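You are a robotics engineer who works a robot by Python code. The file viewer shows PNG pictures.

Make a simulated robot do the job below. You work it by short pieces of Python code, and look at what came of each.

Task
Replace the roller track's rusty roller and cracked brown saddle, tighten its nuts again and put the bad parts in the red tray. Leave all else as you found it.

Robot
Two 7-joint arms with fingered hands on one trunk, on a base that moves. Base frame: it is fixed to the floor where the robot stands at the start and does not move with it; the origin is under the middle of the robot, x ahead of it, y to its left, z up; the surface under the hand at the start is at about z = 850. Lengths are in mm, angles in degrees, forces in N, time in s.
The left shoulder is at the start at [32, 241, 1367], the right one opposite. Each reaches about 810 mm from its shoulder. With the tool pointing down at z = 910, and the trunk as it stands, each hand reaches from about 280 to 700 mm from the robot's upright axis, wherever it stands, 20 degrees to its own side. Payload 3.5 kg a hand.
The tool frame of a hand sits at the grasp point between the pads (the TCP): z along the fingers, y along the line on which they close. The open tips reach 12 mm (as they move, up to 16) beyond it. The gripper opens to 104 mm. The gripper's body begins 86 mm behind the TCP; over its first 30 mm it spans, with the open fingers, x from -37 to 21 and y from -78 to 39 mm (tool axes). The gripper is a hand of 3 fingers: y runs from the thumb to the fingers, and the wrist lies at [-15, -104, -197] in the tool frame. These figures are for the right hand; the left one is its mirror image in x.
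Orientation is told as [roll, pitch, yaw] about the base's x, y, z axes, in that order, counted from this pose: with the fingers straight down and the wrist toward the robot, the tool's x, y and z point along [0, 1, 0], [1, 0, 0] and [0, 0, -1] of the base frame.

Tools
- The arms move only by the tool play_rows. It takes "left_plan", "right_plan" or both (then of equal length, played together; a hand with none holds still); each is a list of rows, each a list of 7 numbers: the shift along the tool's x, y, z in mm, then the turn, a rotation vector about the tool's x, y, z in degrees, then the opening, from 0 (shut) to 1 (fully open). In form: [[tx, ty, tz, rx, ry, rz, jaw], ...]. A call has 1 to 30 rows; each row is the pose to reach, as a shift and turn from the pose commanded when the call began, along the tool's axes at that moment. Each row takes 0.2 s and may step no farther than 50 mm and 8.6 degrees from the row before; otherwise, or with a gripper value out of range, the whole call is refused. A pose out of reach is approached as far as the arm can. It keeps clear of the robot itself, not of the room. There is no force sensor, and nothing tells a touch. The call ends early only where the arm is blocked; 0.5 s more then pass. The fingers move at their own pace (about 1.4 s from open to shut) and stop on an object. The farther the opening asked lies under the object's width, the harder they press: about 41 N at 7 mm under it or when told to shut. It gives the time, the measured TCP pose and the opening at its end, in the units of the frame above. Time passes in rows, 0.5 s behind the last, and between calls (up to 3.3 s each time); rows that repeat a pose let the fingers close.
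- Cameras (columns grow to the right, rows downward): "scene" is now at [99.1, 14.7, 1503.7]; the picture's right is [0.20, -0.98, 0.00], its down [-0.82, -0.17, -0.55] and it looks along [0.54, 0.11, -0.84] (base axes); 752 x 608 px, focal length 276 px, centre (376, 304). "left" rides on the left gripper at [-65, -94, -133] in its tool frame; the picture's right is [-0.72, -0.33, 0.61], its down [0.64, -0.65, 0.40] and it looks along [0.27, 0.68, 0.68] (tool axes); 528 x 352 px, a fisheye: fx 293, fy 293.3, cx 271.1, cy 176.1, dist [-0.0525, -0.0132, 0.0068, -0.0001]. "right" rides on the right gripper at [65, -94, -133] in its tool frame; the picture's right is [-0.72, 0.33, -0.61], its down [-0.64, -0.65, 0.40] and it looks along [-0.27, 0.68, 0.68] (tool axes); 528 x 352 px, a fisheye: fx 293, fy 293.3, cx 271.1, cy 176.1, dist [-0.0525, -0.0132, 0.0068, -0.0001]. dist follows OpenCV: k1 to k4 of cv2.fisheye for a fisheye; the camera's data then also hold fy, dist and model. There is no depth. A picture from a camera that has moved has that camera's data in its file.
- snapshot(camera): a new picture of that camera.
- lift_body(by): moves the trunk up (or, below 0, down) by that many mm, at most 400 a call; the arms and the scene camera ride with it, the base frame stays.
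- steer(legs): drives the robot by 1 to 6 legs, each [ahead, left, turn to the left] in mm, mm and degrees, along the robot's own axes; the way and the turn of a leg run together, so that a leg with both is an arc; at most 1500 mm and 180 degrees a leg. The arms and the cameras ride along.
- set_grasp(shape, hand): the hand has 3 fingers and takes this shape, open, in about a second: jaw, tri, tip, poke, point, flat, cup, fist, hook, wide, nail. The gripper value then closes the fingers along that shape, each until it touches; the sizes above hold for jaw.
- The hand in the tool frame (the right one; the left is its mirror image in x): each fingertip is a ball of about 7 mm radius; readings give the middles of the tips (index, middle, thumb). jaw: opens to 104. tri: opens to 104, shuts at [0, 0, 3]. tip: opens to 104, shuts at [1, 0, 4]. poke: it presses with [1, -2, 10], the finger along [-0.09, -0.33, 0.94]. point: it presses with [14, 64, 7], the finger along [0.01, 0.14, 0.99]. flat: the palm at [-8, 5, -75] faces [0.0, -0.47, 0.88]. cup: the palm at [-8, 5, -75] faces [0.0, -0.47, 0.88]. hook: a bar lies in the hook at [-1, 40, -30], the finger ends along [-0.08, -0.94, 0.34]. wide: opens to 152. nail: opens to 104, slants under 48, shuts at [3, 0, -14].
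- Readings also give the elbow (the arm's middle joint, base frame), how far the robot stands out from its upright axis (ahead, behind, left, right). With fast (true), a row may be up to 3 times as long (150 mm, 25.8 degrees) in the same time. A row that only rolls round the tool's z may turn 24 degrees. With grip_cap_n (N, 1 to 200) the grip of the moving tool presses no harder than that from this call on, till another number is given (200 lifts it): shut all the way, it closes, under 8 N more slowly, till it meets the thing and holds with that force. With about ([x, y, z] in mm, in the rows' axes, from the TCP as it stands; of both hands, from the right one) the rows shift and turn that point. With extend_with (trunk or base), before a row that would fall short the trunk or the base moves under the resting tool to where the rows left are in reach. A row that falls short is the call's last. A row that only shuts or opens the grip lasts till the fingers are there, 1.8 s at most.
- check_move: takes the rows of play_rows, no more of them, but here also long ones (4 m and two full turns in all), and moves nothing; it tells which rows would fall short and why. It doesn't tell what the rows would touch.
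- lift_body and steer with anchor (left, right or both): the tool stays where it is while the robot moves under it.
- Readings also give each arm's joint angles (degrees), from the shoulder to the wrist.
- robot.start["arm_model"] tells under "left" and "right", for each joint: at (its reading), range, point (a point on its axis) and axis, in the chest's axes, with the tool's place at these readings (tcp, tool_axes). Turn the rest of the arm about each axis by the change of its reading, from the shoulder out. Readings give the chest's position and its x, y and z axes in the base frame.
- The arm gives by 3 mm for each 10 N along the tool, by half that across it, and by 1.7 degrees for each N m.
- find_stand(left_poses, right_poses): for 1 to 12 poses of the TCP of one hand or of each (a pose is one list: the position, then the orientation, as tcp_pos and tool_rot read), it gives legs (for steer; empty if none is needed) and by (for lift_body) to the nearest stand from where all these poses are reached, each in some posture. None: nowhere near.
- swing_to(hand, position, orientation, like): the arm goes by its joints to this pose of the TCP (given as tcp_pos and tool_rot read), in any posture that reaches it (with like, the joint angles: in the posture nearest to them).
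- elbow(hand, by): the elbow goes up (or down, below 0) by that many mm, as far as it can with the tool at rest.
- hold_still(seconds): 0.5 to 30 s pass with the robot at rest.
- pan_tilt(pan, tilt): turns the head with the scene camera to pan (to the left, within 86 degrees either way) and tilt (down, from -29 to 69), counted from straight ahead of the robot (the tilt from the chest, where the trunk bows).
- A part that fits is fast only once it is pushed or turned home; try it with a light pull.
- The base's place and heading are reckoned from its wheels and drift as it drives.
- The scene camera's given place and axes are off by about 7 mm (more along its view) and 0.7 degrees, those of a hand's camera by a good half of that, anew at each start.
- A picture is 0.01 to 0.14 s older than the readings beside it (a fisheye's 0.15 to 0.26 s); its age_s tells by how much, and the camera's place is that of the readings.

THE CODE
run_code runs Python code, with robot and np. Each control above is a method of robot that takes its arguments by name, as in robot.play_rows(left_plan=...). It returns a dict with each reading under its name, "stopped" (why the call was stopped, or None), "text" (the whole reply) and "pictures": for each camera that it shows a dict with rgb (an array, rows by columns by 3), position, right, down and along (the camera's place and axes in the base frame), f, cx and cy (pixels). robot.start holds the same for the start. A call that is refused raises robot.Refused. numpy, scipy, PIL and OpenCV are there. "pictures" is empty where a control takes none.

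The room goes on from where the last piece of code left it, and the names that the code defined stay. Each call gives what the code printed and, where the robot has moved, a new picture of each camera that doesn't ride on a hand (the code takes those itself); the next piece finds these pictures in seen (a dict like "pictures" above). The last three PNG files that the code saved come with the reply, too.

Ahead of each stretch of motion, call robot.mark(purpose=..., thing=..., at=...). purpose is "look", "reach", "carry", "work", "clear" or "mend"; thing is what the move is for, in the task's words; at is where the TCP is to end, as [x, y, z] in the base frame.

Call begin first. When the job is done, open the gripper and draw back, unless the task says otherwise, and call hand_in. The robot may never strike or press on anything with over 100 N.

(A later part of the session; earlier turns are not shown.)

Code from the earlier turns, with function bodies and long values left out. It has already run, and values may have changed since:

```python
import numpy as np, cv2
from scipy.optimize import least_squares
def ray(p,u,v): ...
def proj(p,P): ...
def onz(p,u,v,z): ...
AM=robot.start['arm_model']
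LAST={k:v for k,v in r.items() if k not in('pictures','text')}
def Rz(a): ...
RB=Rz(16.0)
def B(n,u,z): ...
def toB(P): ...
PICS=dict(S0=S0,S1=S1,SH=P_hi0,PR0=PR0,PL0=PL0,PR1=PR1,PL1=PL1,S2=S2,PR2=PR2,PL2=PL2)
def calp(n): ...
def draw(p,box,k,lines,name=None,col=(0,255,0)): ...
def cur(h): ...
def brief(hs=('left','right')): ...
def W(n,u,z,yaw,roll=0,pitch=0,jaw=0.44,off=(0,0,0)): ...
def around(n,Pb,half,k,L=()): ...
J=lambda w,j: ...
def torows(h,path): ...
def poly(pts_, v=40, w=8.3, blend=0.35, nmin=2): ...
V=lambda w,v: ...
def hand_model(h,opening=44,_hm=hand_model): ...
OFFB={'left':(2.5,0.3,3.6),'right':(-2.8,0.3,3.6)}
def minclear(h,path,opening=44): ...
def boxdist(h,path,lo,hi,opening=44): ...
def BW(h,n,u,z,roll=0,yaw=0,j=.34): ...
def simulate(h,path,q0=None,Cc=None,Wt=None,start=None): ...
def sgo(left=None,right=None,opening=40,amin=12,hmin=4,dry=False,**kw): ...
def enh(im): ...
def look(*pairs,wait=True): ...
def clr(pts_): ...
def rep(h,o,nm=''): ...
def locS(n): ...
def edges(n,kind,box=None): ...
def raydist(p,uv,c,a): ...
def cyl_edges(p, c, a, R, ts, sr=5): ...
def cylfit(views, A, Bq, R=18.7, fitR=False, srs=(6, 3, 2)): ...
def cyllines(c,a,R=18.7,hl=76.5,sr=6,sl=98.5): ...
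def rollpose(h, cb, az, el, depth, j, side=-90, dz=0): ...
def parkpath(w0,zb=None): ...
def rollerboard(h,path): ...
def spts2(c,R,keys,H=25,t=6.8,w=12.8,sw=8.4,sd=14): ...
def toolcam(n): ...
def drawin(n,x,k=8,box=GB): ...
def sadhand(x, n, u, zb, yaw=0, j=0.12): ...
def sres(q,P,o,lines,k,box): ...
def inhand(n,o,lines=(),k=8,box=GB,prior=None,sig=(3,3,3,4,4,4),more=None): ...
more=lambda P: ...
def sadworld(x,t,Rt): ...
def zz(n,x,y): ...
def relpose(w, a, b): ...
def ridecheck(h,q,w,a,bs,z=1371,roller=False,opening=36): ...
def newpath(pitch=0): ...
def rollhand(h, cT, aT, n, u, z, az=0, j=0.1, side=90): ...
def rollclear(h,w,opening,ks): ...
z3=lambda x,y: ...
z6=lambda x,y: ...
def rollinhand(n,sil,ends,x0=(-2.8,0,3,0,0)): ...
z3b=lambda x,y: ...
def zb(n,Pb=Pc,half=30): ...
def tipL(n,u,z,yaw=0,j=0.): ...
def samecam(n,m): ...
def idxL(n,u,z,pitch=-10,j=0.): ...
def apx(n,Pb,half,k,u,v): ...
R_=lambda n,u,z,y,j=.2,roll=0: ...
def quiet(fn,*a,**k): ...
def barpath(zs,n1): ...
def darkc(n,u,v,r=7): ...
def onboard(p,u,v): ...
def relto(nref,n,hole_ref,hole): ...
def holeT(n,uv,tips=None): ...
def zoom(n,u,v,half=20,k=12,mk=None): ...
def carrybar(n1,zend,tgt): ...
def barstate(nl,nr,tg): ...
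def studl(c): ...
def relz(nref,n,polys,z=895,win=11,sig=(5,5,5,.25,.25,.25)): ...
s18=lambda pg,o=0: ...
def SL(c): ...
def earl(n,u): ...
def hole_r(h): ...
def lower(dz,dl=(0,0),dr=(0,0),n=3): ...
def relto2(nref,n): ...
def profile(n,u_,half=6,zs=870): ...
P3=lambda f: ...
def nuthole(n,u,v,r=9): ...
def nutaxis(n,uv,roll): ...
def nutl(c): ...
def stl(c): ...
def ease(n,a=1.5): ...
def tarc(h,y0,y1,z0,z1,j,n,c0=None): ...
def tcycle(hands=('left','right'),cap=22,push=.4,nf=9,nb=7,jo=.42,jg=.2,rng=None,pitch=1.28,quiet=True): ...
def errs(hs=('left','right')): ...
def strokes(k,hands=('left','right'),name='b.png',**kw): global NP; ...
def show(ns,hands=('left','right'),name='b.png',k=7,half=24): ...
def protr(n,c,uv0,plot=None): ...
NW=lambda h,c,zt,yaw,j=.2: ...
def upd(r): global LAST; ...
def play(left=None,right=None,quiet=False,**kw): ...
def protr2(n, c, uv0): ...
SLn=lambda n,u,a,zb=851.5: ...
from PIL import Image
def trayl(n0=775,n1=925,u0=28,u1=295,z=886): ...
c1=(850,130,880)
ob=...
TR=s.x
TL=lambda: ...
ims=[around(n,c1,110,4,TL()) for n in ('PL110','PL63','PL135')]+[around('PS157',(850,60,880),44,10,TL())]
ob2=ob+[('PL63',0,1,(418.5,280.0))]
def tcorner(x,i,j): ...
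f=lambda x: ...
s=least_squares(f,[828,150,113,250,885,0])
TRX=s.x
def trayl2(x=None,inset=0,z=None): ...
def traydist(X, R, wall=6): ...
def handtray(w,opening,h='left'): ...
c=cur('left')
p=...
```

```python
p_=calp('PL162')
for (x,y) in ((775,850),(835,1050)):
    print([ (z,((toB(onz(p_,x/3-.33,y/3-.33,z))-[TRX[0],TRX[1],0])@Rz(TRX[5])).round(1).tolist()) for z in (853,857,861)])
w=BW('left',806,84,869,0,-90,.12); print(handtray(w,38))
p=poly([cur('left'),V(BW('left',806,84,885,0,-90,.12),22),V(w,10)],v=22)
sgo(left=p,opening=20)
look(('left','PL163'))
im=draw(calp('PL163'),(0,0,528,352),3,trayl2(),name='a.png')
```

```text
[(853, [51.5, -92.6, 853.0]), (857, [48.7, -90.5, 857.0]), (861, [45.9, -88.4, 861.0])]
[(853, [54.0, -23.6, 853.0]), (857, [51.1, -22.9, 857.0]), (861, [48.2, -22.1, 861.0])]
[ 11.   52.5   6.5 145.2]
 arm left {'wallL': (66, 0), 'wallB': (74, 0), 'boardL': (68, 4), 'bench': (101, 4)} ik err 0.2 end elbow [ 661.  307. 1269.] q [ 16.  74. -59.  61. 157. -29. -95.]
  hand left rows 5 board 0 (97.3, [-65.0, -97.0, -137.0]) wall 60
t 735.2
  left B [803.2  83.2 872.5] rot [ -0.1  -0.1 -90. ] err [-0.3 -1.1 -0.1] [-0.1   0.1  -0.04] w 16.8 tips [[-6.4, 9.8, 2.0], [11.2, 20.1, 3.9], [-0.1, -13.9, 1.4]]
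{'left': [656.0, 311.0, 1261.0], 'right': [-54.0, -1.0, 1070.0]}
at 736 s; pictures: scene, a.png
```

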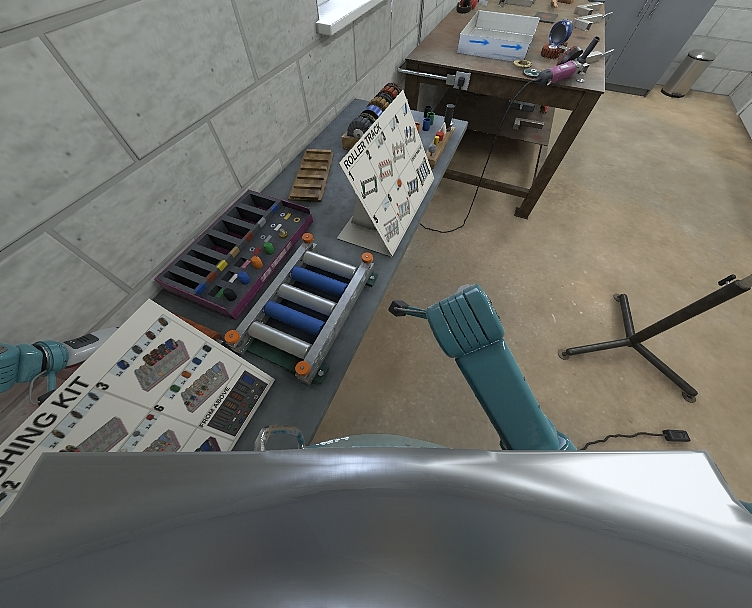

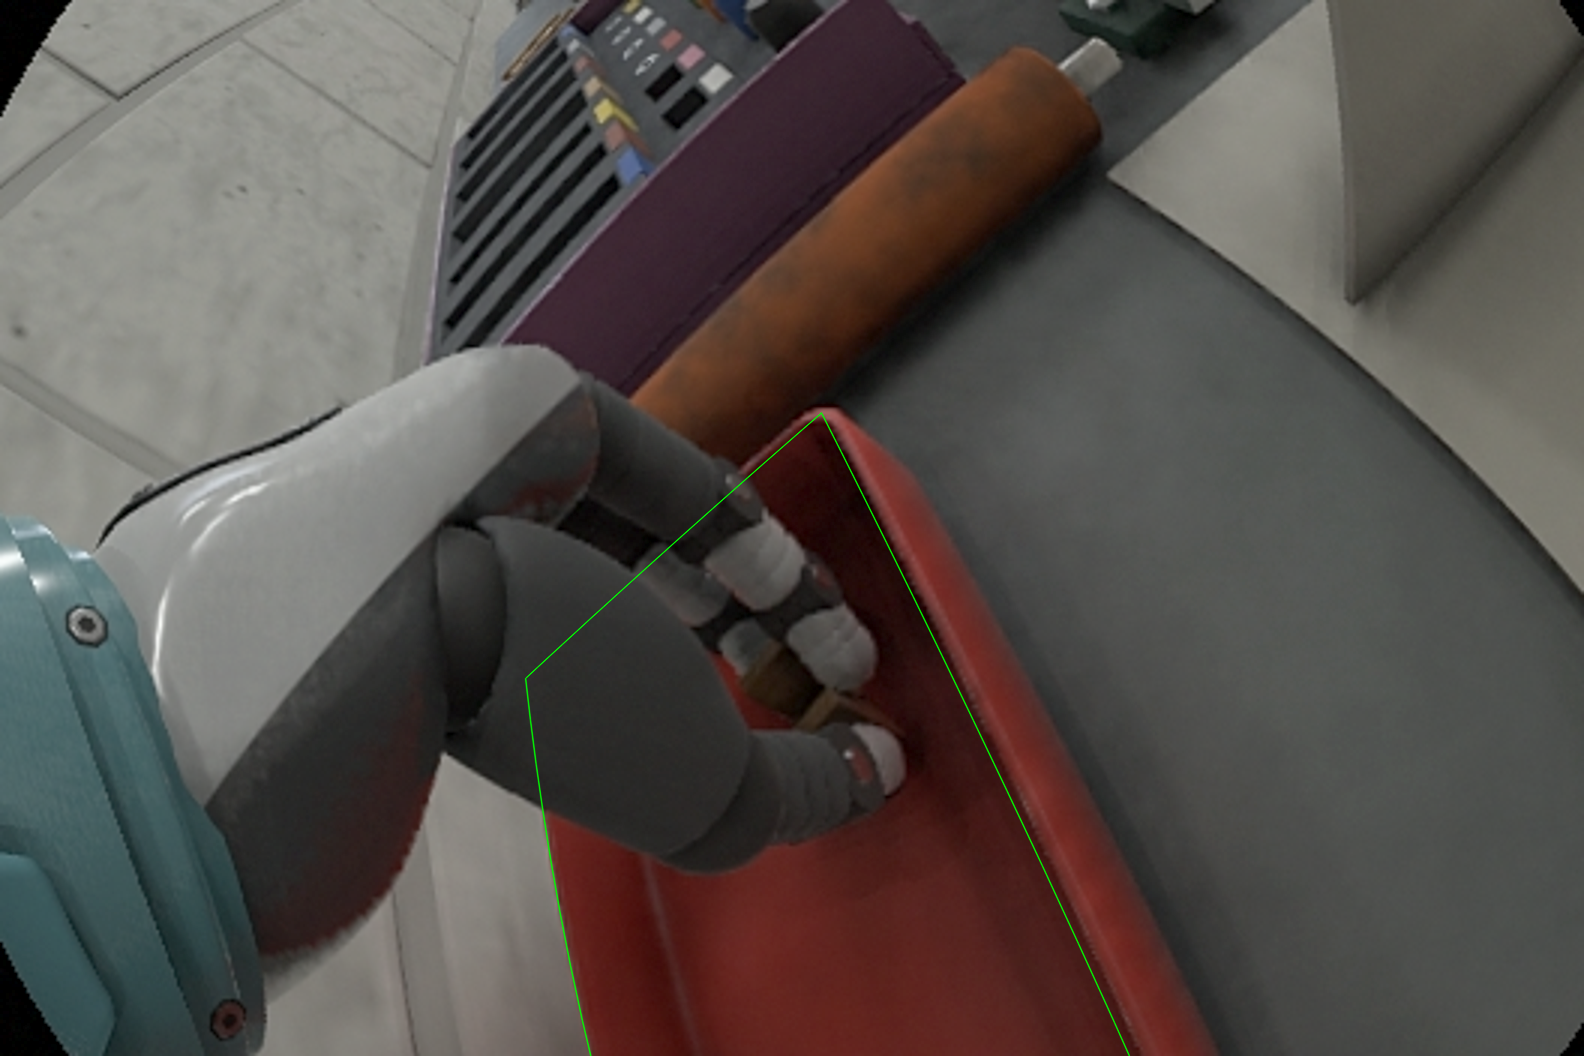

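```python
def linefit(obs,x0):
    # line along the tray's long axis: unknown (n at u=100, z, heading)
    def f(x):
        a_=RB@Rz(x[2])@[0,1,0]; c_=B(x[0],100,x[1]); out=[]
        for n,X,Y in obs:
            p=calp(n); d=ray(p,X/3-.33,Y/3-.33); m=np.cross(d,a_); out.append((p['position']-c_)@m/np.linalg.norm(m))
        return np.r_[out,(x[2]+2.5)*.3]
    s=least_squares(f,x0); print(s.x.round(1),s.fun.round(1)); return s.x
linefit([('PL162',775,850),('PL162',835,1050),('PL163',648,865),('PL163',692,1050)],[880,856,-2.5])
linefit([('PL162',712,900),('PL162',755,1050),('PL163',549,830),('PL163',589,1050)],[885,884,-2.5])
linefit([('PL162',1000,590),('PL162',1245,1040),('PL163',905,560),('PL163',1160,1040)],[772,884,-2.5])
Image.fromarray(enh(PICS['PL162']['rgb']) if False else (255*(PICS['PL162']['rgb']/255.)**.6).astype(np.uint8)).crop((220,150,440,352)).resize((880,808),Image.BICUBIC).save('a.png')
Image.fromarray((255*(PICS['PL163']['rgb']/255.)**.6).astype(np.uint8)).crop((170,120,420,352)).resize((1000,928),Image.BICUBIC).save('b.png')
```

```text
[882.2 853.4  -4.1] [-0.2  0.2  0.  -0.  -0.5]
[890.4 878.6  -3.3] [ 0.1 -0.1 -0.2  0.2 -0.3]
[772.9 876.4  -1.3] [-0.4  0.5  0.6 -0.6  0.4]
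at 736 s; pictures: a.png, b.png
```

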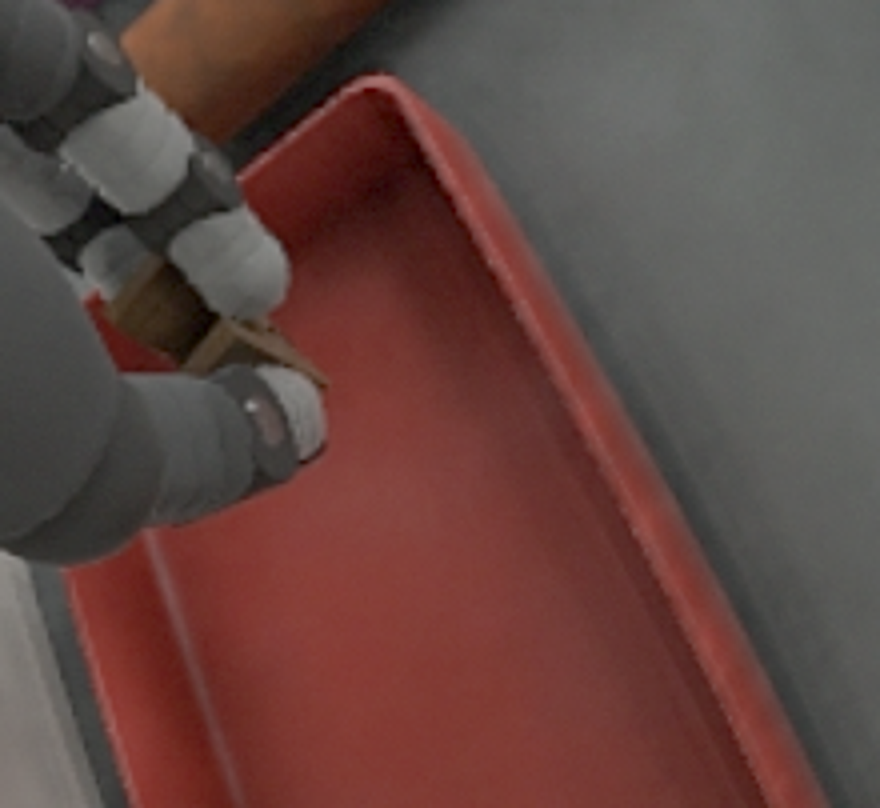

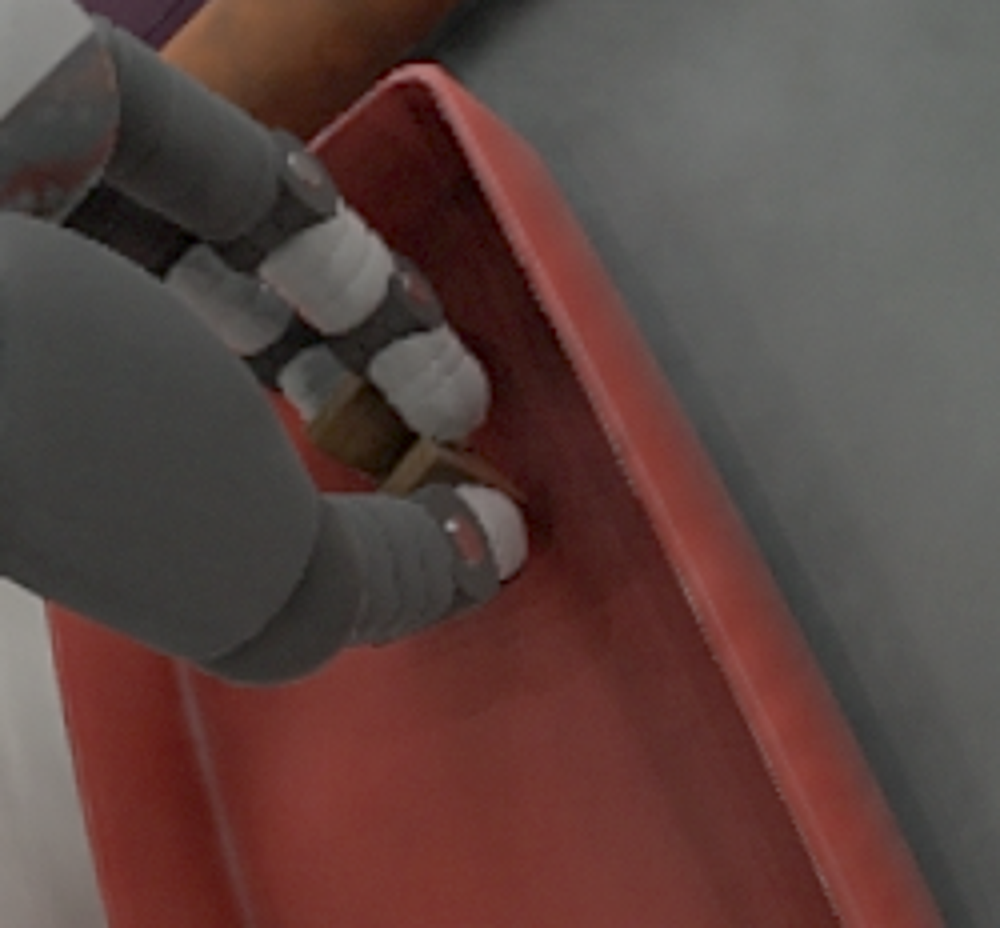

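```python
TRX=np.array([833,159,116,269,882,-2.8])
c_,a_,R_r=cylfit([('PL162',np.linspace(-70,60,14)),('PL163',np.linspace(-70,30,11))],(666,-26,870.5),(818,-26,870.5),R=19.08)
pick=poly([cur('left'),BW('left',806,84,915,0,-90,.36),BW('left',745,-26,925,0,-90,.5),BW('left',742,-26,866,0,-90,.5)],v=30)
o=simulate('left',pick); rep('left',o,'pick'); qp=o[-1][0]
def RP(n,u,z,yaw,pitch=0,j=.1,depth=4.5): return W(n,u,z,yaw,0,pitch,j,off=np.array(OFFB['left'])-[0,0,depth])
for yawE,pit in ((-3,0),(-3,-10),(-3,-20),(-12,0),(-12,-10),(-12,-20)):
    p=poly([pick[-1],RP(742,-26,930,-90),RP(790,60,940,-70,pit/2),RP(832,170,925,yawE,pit),RP(836,178,873,yawE,pit)],v=30)
    o=simulate('left',p,q0=qp); rep('left',o,str((yawE,pit))); print('      ',minclear('left',p,38),handtray(p[-1],52),[round(clr(x[1])) for x in o]); print('       q5',[round(x[0][4]) for x in o],'\n       q6',[round(x[0][5]) for x in o])
```

```text
centre [742.  -29.5 867.7] axis [1.    0.02  0.015] az 1.2 el 0.8 R 19.08 n 34 med res 0.20
   pick clear 37@9/10 err 0.0 margin 13 elbow [ 660.  270. 1248.] q [ 28.  67. -64.  73. 113. -19. -50.]
   (-3, 0) clear 40@16/17 err 0.2 margin 44 elbow [ 668.  325. 1309.] q [ 19.  82. -76.  87.  15. -39. 128.]
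       (12, (37.1, [15.0, -104.0, -197.0])) [  1.2  -0.1 128.7  90.9] [46, 62, 72, 77, 69, 61, 56, 53, 51, 50, 49, 49, 50, 50, 48, 43, 40]
       q5 [111, 107, 104, 103, 100, 90, 39, 14, 8, 7, 9, 11, 15, 19, 19, 16, 15] 
       q6 [-19, -19, -18, -14, -10, -7, -7, -12, -17, -22, -28, -32, -37, -41, -42, -40, -39]
   (-3, -10) clear 46@0/17 err 0.1 margin 51 elbow [ 670.  321. 1314.] q [ 26.  83. -79.  81.  40. -30. 104.]
       (2, (38.3, [-65.0, -97.0, -137.0])) [  7.4  -7.1 127.9  90.5] [46, 62, 73, 80, 74, 66, 61, 57, 55, 53, 52, 51, 51, 52, 57, 64, 68]
       q5 [111, 107, 103, 99, 94, 89, 74, 58, 48, 42, 40, 40, 41, 43, 43, 41, 40] 
       q6 [-19, -19, -19, -17, -16, -15, -14, -15, -18, -21, -24, -28, -31, -34, -34, -31, -30]
   (-3, -20) clear 46@0/17 err 0.2 margin 53 elbow [ 671.  313. 1307.] q [ 29.  81. -79.  72.  74. -30.  70.]
       (2, (38.0, [-65.0, -97.0, -137.0])) [ 11.4  -9.5 126.6  89. ] [46, 63, 74, 82, 79, 72, 68, 65, 63, 61, 59, 58, 58, 58, 63, 72, 76]
       q5 [111, 107, 102, 96, 92, 88, 83, 77, 73, 70, 69, 69, 70, 72, 73, 74, 74] 
       q6 [-19, -19, -20, -20, -21, -23, -23, -24, -25, -27, -28, -30, -33, -35, -34, -31, -30]
   (-12, 0) clear 44@15/16 err 0.1 margin 44 elbow [ 668.  329. 1314.] q [ 19.  84. -78.  86.   7. -32. 128.]
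       (2, (38.6, [-65.0, -97.0, -137.0])) [  1.2  -0.8 121.8  94.7] [46, 62, 72, 77, 71, 61, 56, 52, 50, 49, 48, 47, 48, 51, 46, 44]
       q5 [111, 107, 104, 103, 100, 90, 44, 13, 5, 4, 6, 9, 12, 12, 8, 7] 
       q6 [-19, -19, -18, -14, -10, -6, -6, -10, -16, -21, -26, -30, -34, -35, -33, -32]
   (-12, -10) clear 46@0/16 err 0.2 margin 52 elbow [ 670.  324. 1317.] q [ 26.  84. -81.  80.  39. -24.  98.]
       (2, (38.3, [-65.0, -97.0, -137.0])) [  7.4  -8.  119.6  96.6] [46, 62, 73, 80, 75, 66, 61, 57, 54, 52, 51, 50, 49, 54, 62, 65]
       q5 [111, 107, 103, 99, 95, 89, 75, 61, 50, 44, 41, 41, 43, 42, 40, 39] 
       q6 [-19, -19, -19, -17, -16, -15, -14, -15, -17, -20, -23, -25, -28, -28, -25, -24]
   (-12, -20) clear 46@0/16 err 0.2 margin 53 elbow [ 671.  314. 1308.] q [ 29.  81. -79.  71.  78. -27.  57.]
       (2, (38.0, [-65.0, -97.0, -137.0])) [ 11.4  -9.5 117.5  97.6] [46, 62, 74, 82, 80, 73, 68, 65, 62, 60, 58, 57, 57, 63, 72, 75]
       q5 [111, 107, 102, 96, 92, 88, 84, 79, 76, 74, 73, 73, 75, 76, 78, 78] 
       q6 [-19, -19, -20, -20, -21, -23, -23, -24, -25, -26, -28, -30, -32, -31, -28, -27]
at 736 s; pictures: none, as the robot has not moved
```

```python
w=BW('left',806,84,866.8,0,-90,.12)
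play(left=[w,w,J(w,.24),J(w,.36),J(w,.36)])
robot.mark(purpose='clear',thing='cracked brown saddle',at=[float(x) for x in B(806,84,915)])
look(('left','PL164'),wait=False)
im=draw(calp('PL164'),(170,120,420,352),4,[],name='a.png')
```

```text
t 737.8
  left B [803.4  84.7 869.4] rot [ -0.1  -0.1 -90. ] err [-0.1  0.4 -1. ] [-0.1   0.1  -0.04] w 36.3 tips [[-6.2, 25.9, 3.7], [10.9, 25.7, 3.9], [0.3, -25.2, 3.1]]
at 738 s; pictures: scene, a.png
```

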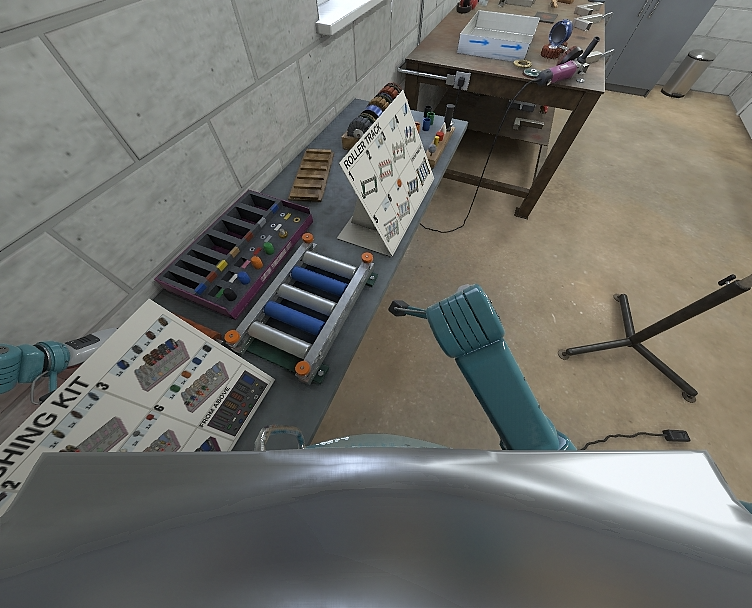

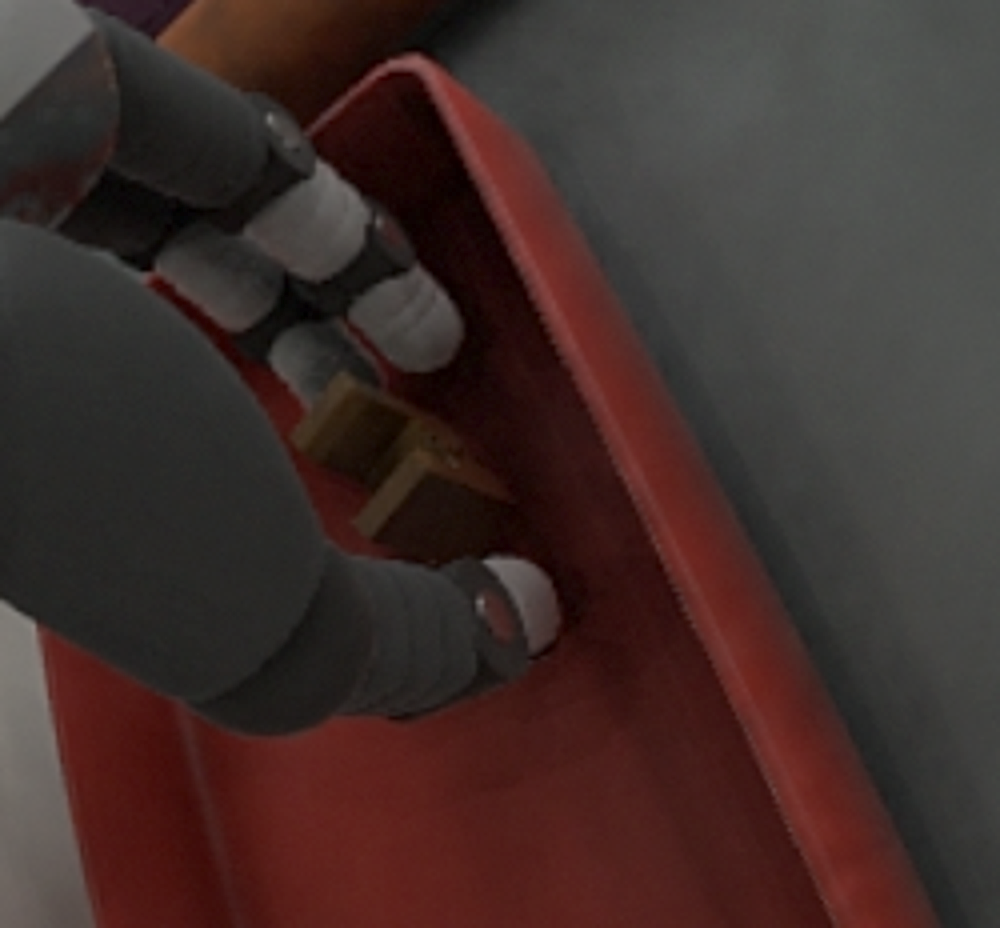

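```python
c=cur('left')
p=poly([c,BW('left',806,85,918,0,-90,.36),BW('left',765,10,935,0,-90,.48),BW('left',742,-26,908,0,-90,.5)],v=32)
print([handtray(w,38).min() for w in p],boxdist('left',p+[BW('left',742,-26,866,0,-90,.5)],(672,-505,851),(900,-88,925),52))
print([toB(w[0]+w[1]@OFFB['left']).round().tolist() for w in p])
sgo(left=p,opening=52,dry=True)
k=2
play(left=p[:k],quiet=True) if False else None
robot.mark(purpose='reach',thing='rusty roller',at=[float(x) for x in B(742,-26,870)])
sgo(left=p,opening=52)
look(('left','PL165'))
im=draw(calp('PL165'),(0,0,528,352),3,trayl2()+cyllines(B(742,-26.5,870.5),B(1,0,0),19.08),name='a.png')
```

```text
[np.float64(12.3), np.float64(23.2), np.float64(32.5), np.float64(36.4), np.float64(41.4), np.float64(38.8), np.float64(36.0), np.float64(38.6)] [113.1 115.7 106.   83.7  62.6  40.7  15.3   7.9   2.9]
[[806.0, 84.0, 877.0], [806.0, 84.0, 905.0], [799.0, 71.0, 921.0], [786.0, 47.0, 927.0], [772.0, 23.0, 932.0], [759.0, 1.0, 928.0], [746.0, -20.0, 913.0], [742.0, -26.0, 908.0]]
 arm left {'wallL': (64, 2), 'wallB': (74, 0), 'boardL': (63, 7), 'bench': (109, 0)} ik err 0.0 end elbow [ 670.  285. 1278.] q [ 31.  73. -65.  81. 106. -20. -38.]
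  hand left rows 8 board 7 (45.8, [-65.0, -97.0, -137.0]) wall 60
 arm left {'wallL': (64, 2), 'wallB': (74, 0), 'boardL': (63, 7), 'bench': (109, 0)} ik err 0.0 end elbow [ 670.  285. 1278.] q [ 31.  73. -65.  81. 106. -20. -38.]
  hand left rows 8 board 7 (45.8, [-65.0, -97.0, -137.0]) wall 60
t 739.7
  left B [739.  -26.6 911.2] rot [ -0.1   0.  -89.9] err [-0.5 -0.9 -0.4] [-0.    0.1   0.06] w 50.4 tips [[-6.5, 32.0, 4.0], [11.0, 32.6, 3.8], [-0.3, -33.8, 2.6]]
{'left': [666.0, 289.0, 1271.0], 'right': [-53.0, -3.0, 1070.0]}
at 740 s; pictures: scene, a.png
```

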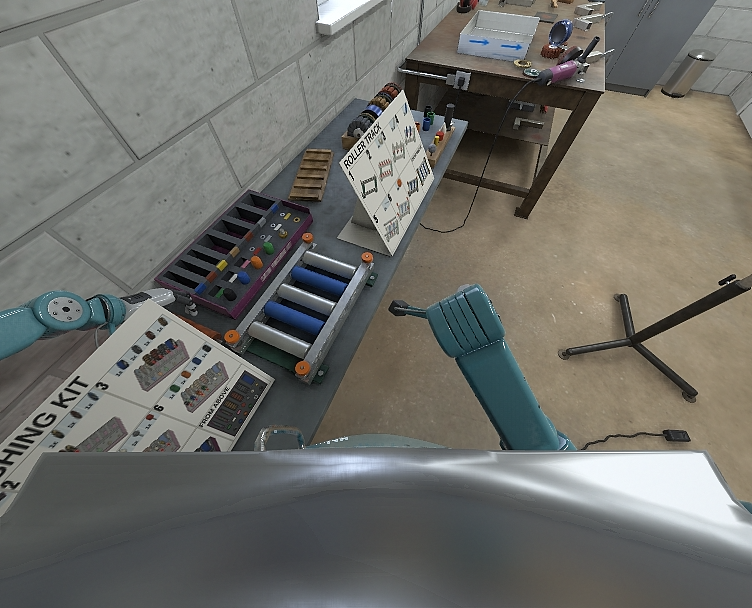

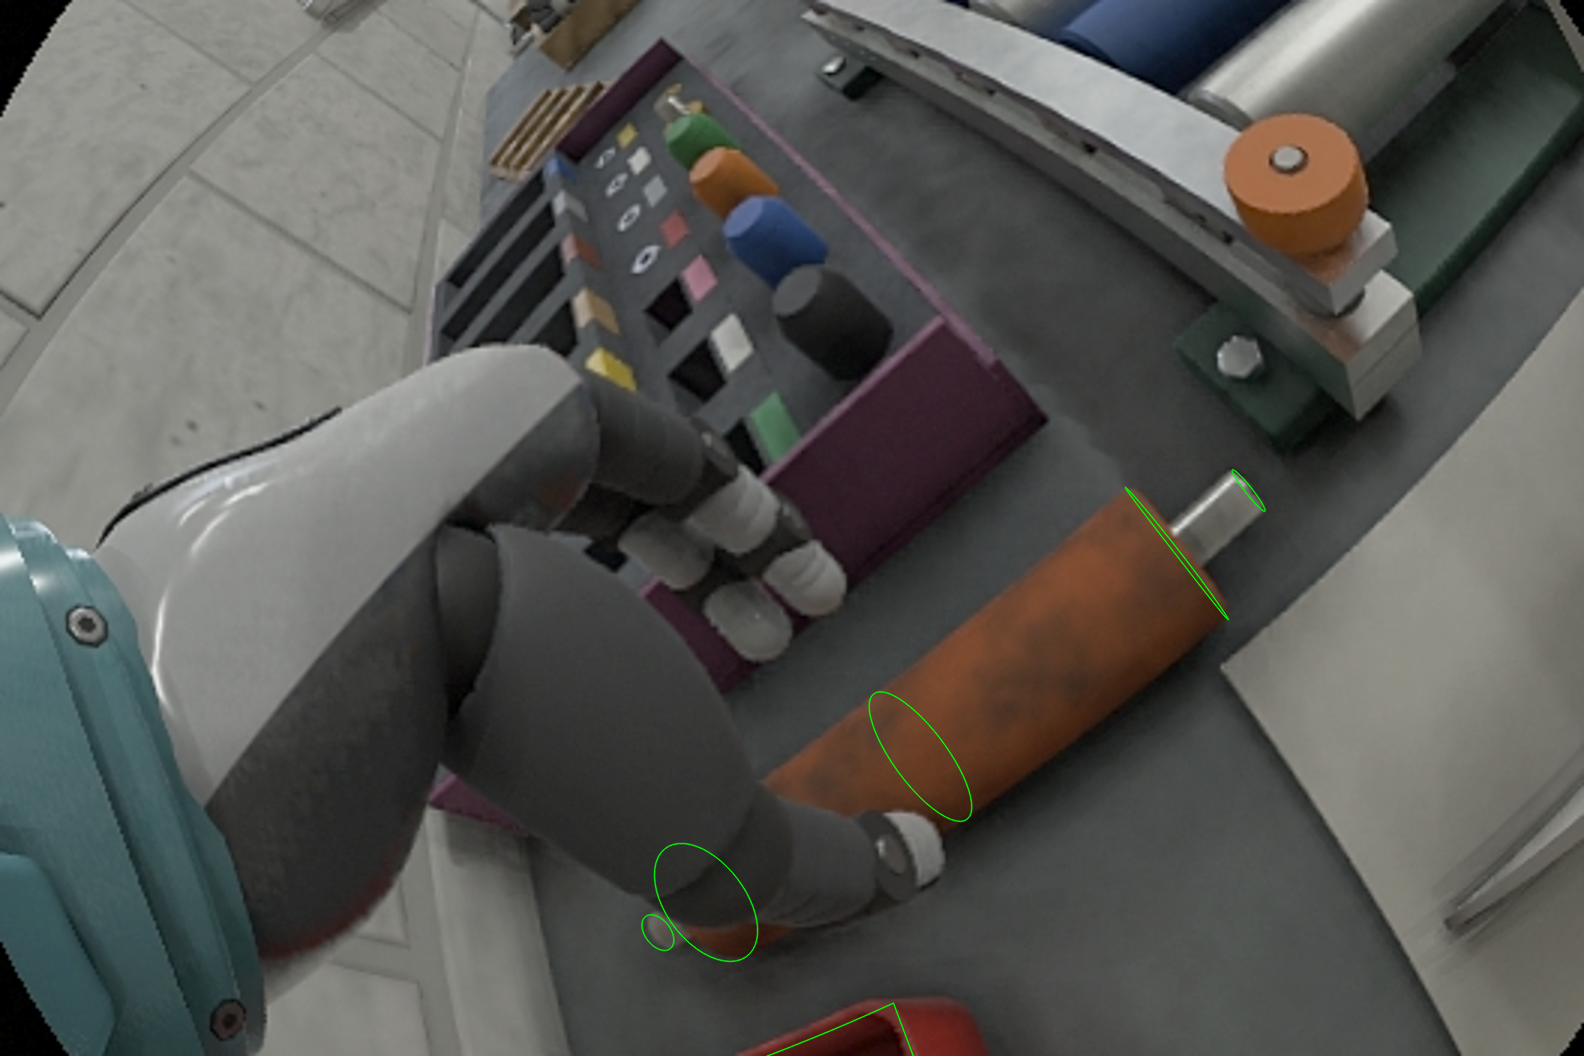

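```python
w=BW('left',742,-26.2,865.5,0,-90,.5)
p=poly([cur('left'),V(w,18)],v=18)
sgo(left=p,opening=52)
play(left=[J(w,.1)],grip_cap_n=30)
look(('left','PL166'))
brief(['left'])
im=draw(calp('PL166'),(0,0,528,352),2,cyllines(B(742,-26.5,870.5),B(1,0,0),19.08),name='a.png')
Image.fromarray((255*(PICS['PL62']['rgb']/255.)**.75).astype(np.uint8)).resize((1056,704)).save('b.png')
```

```text
arm left {'wallL': (100, 0), 'boardL': (30, 3), 'bench': (97, 3)} ik err 0.2 end elbow [ 654.  277. 1236.] q [ 21.  65. -53.  73. 106. -22. -47.]
  hand left rows 4 board 0 (48.8, [-65.0, -97.0, -137.0]) wall 124
t 741.5
  left B [739.9 -26.4 869.2] rot [ -0.1  -0.1 -90. ] err [ 0.4 -0.5  0.1] [-0.1   0.1  -0.04] w 50.4 tips [[-6.5, 32.0, 4.0], [11.0, 32.6, 3.8], [-0.3, -33.8, 2.6]]
{'left': [651.0, 278.0, 1236.0], 'right': [-53.0, -3.0, 1070.0]}
t 743.4
  left B [737.9 -25.8 868.4] rot [ -0.1   0.  -89.9] err [-1.6  0.1 -0.7] [-0.    0.1   0.06] w 27.8 tips [[-7.4, 21.8, 4.5], [11.3, 21.9, 4.8], [0.0, -23.5, 2.3]]
  left B [738.1 -26.  868.6] rot [ -0.1  -0.1 -90. ] err [-1.4 -0.1 -0.5] [-0.1   0.1  -0.04] w 27.8 tips [[-7.4, 21.8, 4.5], [11.3, 21.9, 4.8], [0.0, -23.5, 2.3]]
at 744 s; pictures: scene, a.png, b.png
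```

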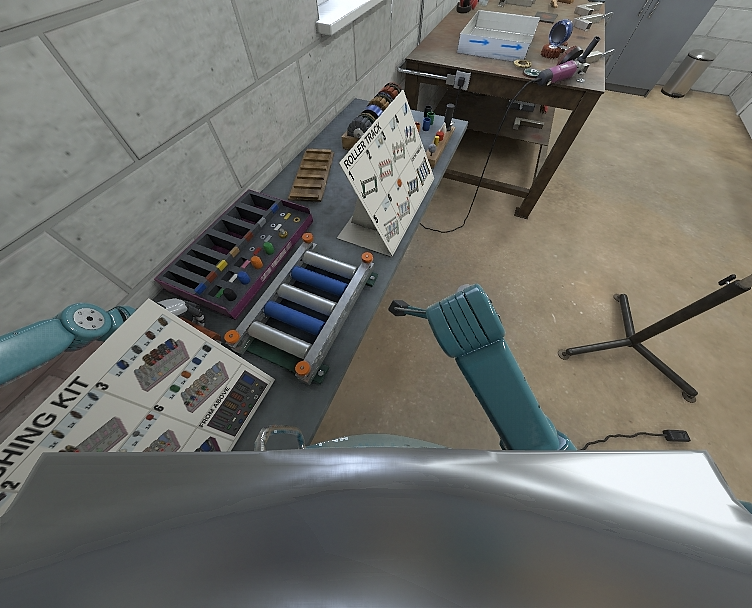

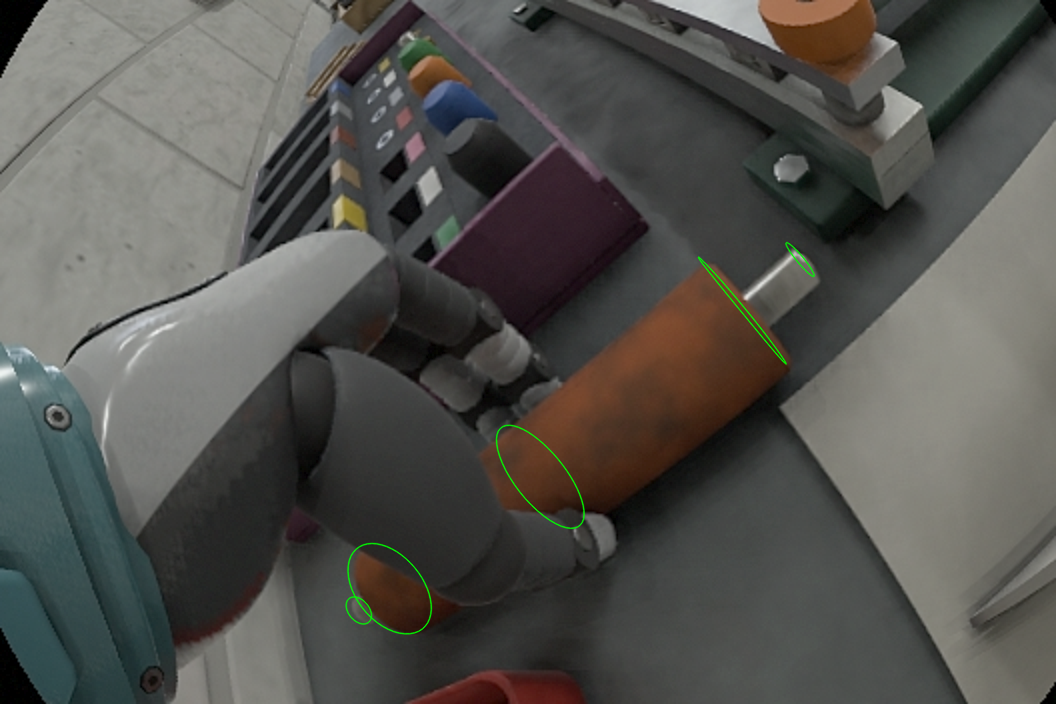

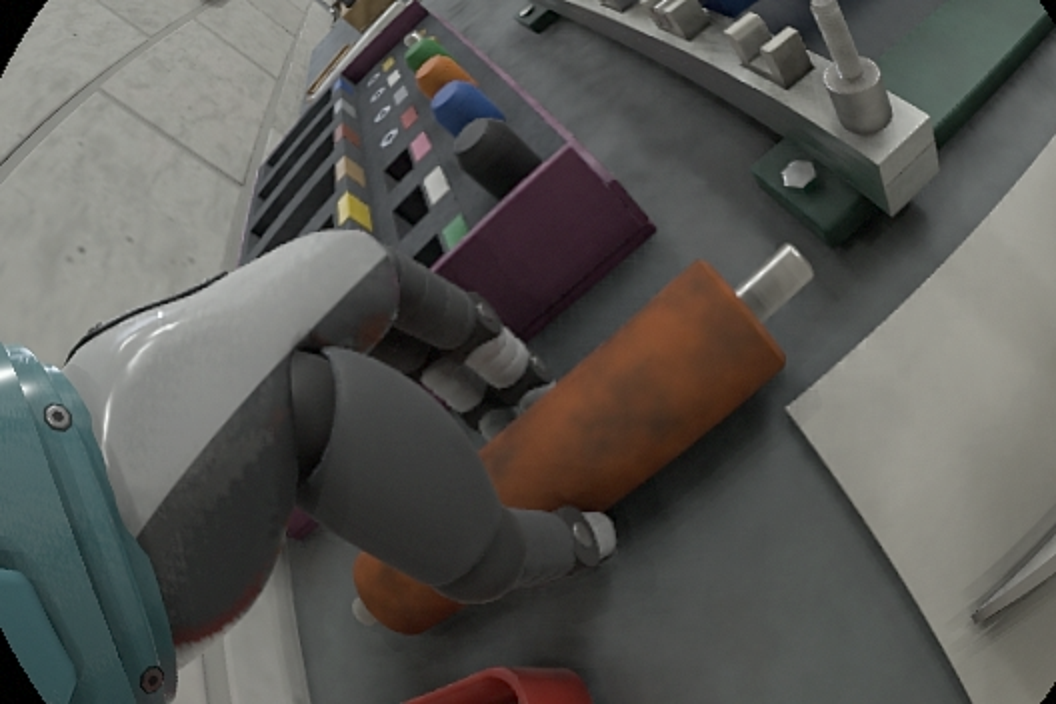

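```python
def rollpts(w,depth=5):
    s_=np.linspace(-92,92,25); X=(w[0]+(np.array(OFFB['left'])+[0,0,-depth])@w[1].T+s_[:,None]*w[1][:,0])@RB; return X,np.where(np.abs(s_)>62,np.where(np.abs(s_)>80,7,19),19)
c=cur('left')
pc=poly([c,V(RP(742,-26,922,-90,0,.1,5),22),RP(785,55,935,-72,-10,.1,5),RP(822,140,930,-30,-10,.1,5),RP(831,178,915,0,-3,.1,5)],v=30,w=7)
o=simulate('left',pc); rep('left',o); print([round(clr(x[1])) for x in o]); print('q5',[round(x[0][4]) for x in o],'\nq6',[round(x[0][5]) for x in o])
print('tray',[traydist(*rollpts(w),wall=3).min() for w in pc]); print('board',rollerboard('left',pc))
print('wall',[round(932-rollpts(w)[0][:,0].max()-7) for w in pc])
print('box',[round((np.linalg.norm(np.maximum(0,np.maximum(np.array((672,-505,851))-rollpts(w)[0],rollpts(w)[0]-np.array((900,-88,925)))),axis=1)-19).min()) for w in pc])
sgo(left=pc,opening=36,dry=True); print(robot.check_move(left_plan=torows('left',pc))['text'])
# saddle place from the release picture
for X,Y in ((410,452),(357,522),(340,375),(293,437)): print(toB(onz(calp('PL164'),170+X/4-.375,120+Y/4-.375,874)).round(1))
```

```text
clear 36@0/18 err 0.2 margin 49 elbow [ 670.  337. 1345.] q [ 15.  90. -68.  95.  26. -41. 121.]
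[36, 50, 64, 72, 80, 73, 68, 64, 60, 57, 55, 53, 52, 51, 51, 52, 52, 52]
q5 [104, 102, 100, 96, 91, 88, 84, 77, 69, 61, 55, 50, 44, 36, 31, 28, 27, 26] 
q6 [-22, -22, -23, -22, -23, -24, -23, -22, -21, -21, -21, -22, -24, -27, -31, -35, -39, -41]
tray [np.float64(32.1), np.float64(34.6), np.float64(40.1), np.float64(29.9), np.float64(28.2), np.float64(32.2), np.float64(33.5), np.float64(32.8), np.float64(31.9), np.float64(31.1), np.float64(30.3), np.float64(29.5), np.float64(29.4), np.float64(29.8), np.float64(32.4), np.float64(37.5), np.float64(32.9), np.float64(29.9)]
board [117. 108.  99. 103. 114. 124. 135. 144. 155. 167. 178. 192. 203. 216. 227. 237. 245. 248.]
wall [91, 91, 89, 80, 68, 57, 51, 50, 50, 50, 52, 55, 59, 67, 75, 83, 91, 94]
box [43, 43, 45, 57, 73, 89, 98, 102, 106, 112, 117, 125, 130, 134, 139, 146, 152, 155]
 arm left {'wallL': (51, 13), 'wallB': (119, 6), 'boardL': (36, 0), 'bench': (106, 0)} ik err 0.2 end elbow [ 670.  337. 1345.] q [ 15.  90. -68.  95.  26. -41. 121.]
  hand left rows 18 board 3 (41.4, [-65.0, -97.0, -137.0]) wall 45
every row is in reach
left fingertips at the last pose, as now bent (base frame): [[776.0, 426.0, 908.0], [772.0, 444.0, 908.0], [731.0, 419.0, 912.0]]
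[802.6  83.7 874. ]
[815.6  88.  874. ]
[808.9  63.  874. ]
[821.4  66.7 874. ]
at 744 s; pictures: scene
```

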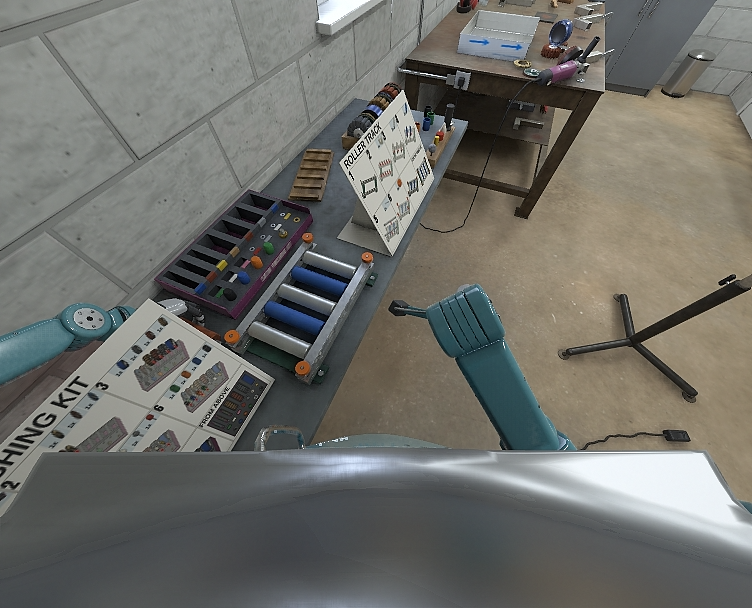

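```python
robot.mark(purpose='carry',thing='rusty roller',at=[float(x) for x in B(833,180,873)])
sgo(left=pc,opening=36)
look(('left','PL167')); print(LAST['left_joint angles'])
w=cur('left'); cR=w[0]+w[1]@(np.array(OFFB['left'])+[0,0,-5])
im=draw(calp('PL167'),(0,0,528,352),3,trayl2()+[(l,(0,255,255)) for l in cyllines(cR,w[1][:,0],19.08)]+[(np.array([[802.6,83.7,874],[815.6,88,874],[821.4,66.7,874],[808.9,63,874],[802.6,83.7,874]]),(255,255,0))],name='a.png')
```

```text
arm left {'wallL': (51, 13), 'wallB': (119, 6), 'boardL': (36, 0), 'bench': (106, 0)} ik err 0.2 end elbow [ 670.  337. 1345.] q [ 15.  90. -68.  95.  26. -41. 121.]
  hand left rows 18 board 3 (41.4, [-65.0, -97.0, -137.0]) wall 45
t 748.0
  left B [829.5 176.4 913.9] rot [ 0.2  3.1 -0.1] err [-1.1  0.9  0.3] [ 0.2   0.1  -0.15] w 26.6 tips [[-7.4, 21.8, 4.5], [11.3, 21.9, 4.8], [0.1, -23.3, 2.5]]
{'left': [669.0, 336.0, 1345.0], 'right': [-53.0, -3.0, 1070.0]}
[12.6, 89.9, -65.7, 95.1, 26.7, -40.8, 120.5]
at 748 s; pictures: scene, a.png
```

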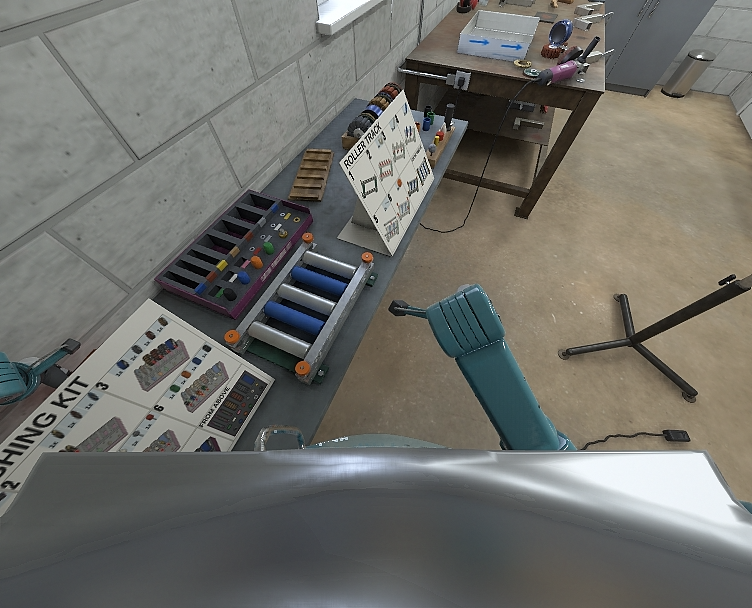

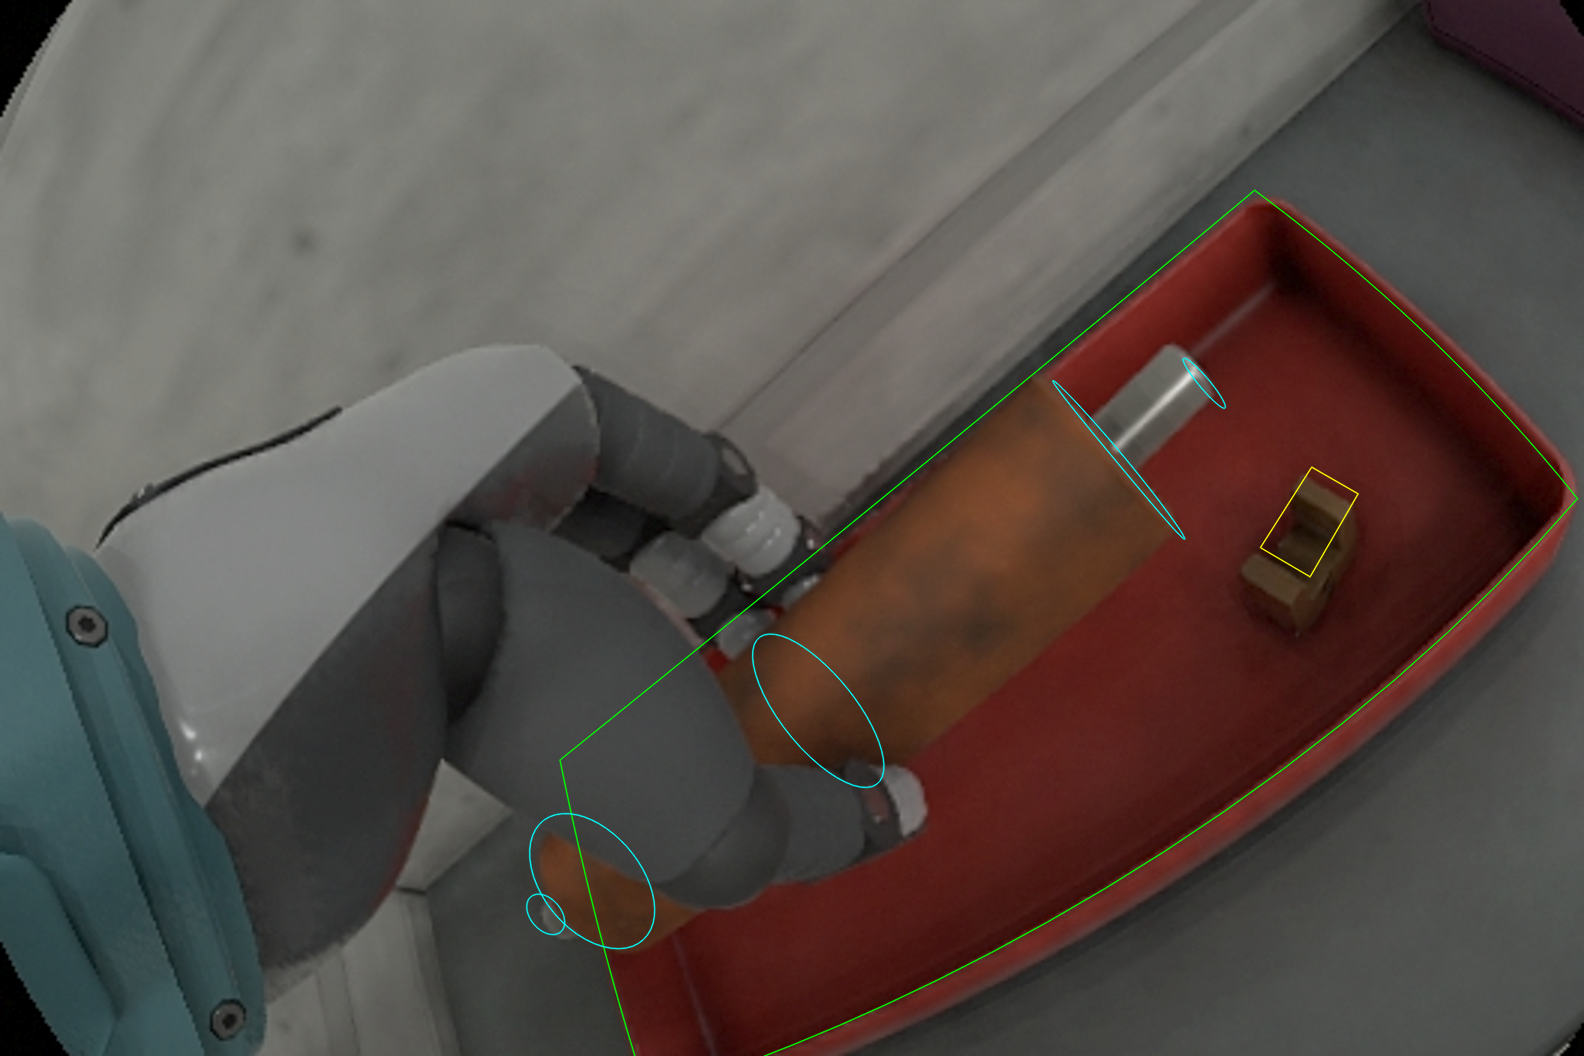

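```python
p_=calp('PL167')
for nm,X,Y,z in (('floorL',677,940,854.5),('floorL',713,1048,854.5),('floorFar',1270,290,854.5),('floorFar',1215,340,854.5),('rimL',610,965,881),('rimL',635,1050,881),('rimFar',1055,370,881),('rimFar',850,540,881),('rimNearIn',1250,797,881),('rimNearIn',900,1000,881),('rimNearIn',1500,585,881),('sad',1243,572,872),('sad',1292,600,872)):
    print(nm,toB(onz(p_,X/3-.33,Y/3-.33,z)).round(1))
c_,a_,_=cylfit([('PL167',np.linspace(-72,-12,13))],toB(cR-w[1][:,0]*76),toB(cR+w[1][:,0]*76),R=19.08)
print('left end tip ray at u=276:',[ (z,toB(onz(p_,560/3-.33,922/3-.33,z)).round(1).tolist()) for z in (915,910,905)])
im=draw(calp('PL167'),(150,90,430,352),5,[(l,(0,255,255)) for l in cyllines(c_,a_,19.08)],name='a.png')
```

```text
floorL [832.5 289.1 854.5]
floorL [794.4 290.5 854.5]
floorFar [876.8  32.6 854.5]
floorFar [877.1  55.4 854.5]
rimL [824.8 294.4 881. ]
rimL [796.8 295.6 881. ]
rimFar [885.1  96.6 881. ]
rimFar [887.9 166.4 881. ]
rimNearIn [772.4 120.7 881. ]
rimNearIn [776.9 208.4 881. ]
rimNearIn [769.4  54.2 881. ]
sad [814.7  94.3 872. ]
sad [802.   89.8 872. ]
centre [824.9 177.6 926.9] axis [-0.076  0.993  0.089] az 94.4 el 5.1 R 19.08 n 21 med res 0.11
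left end tip ray at u=276: [(915, [826.4, 271.5, 915.0]), (910, [829.4, 277.4, 910.0]), (905, [832.4, 283.3, 905.0])]
at 748 s; pictures: a.png
```

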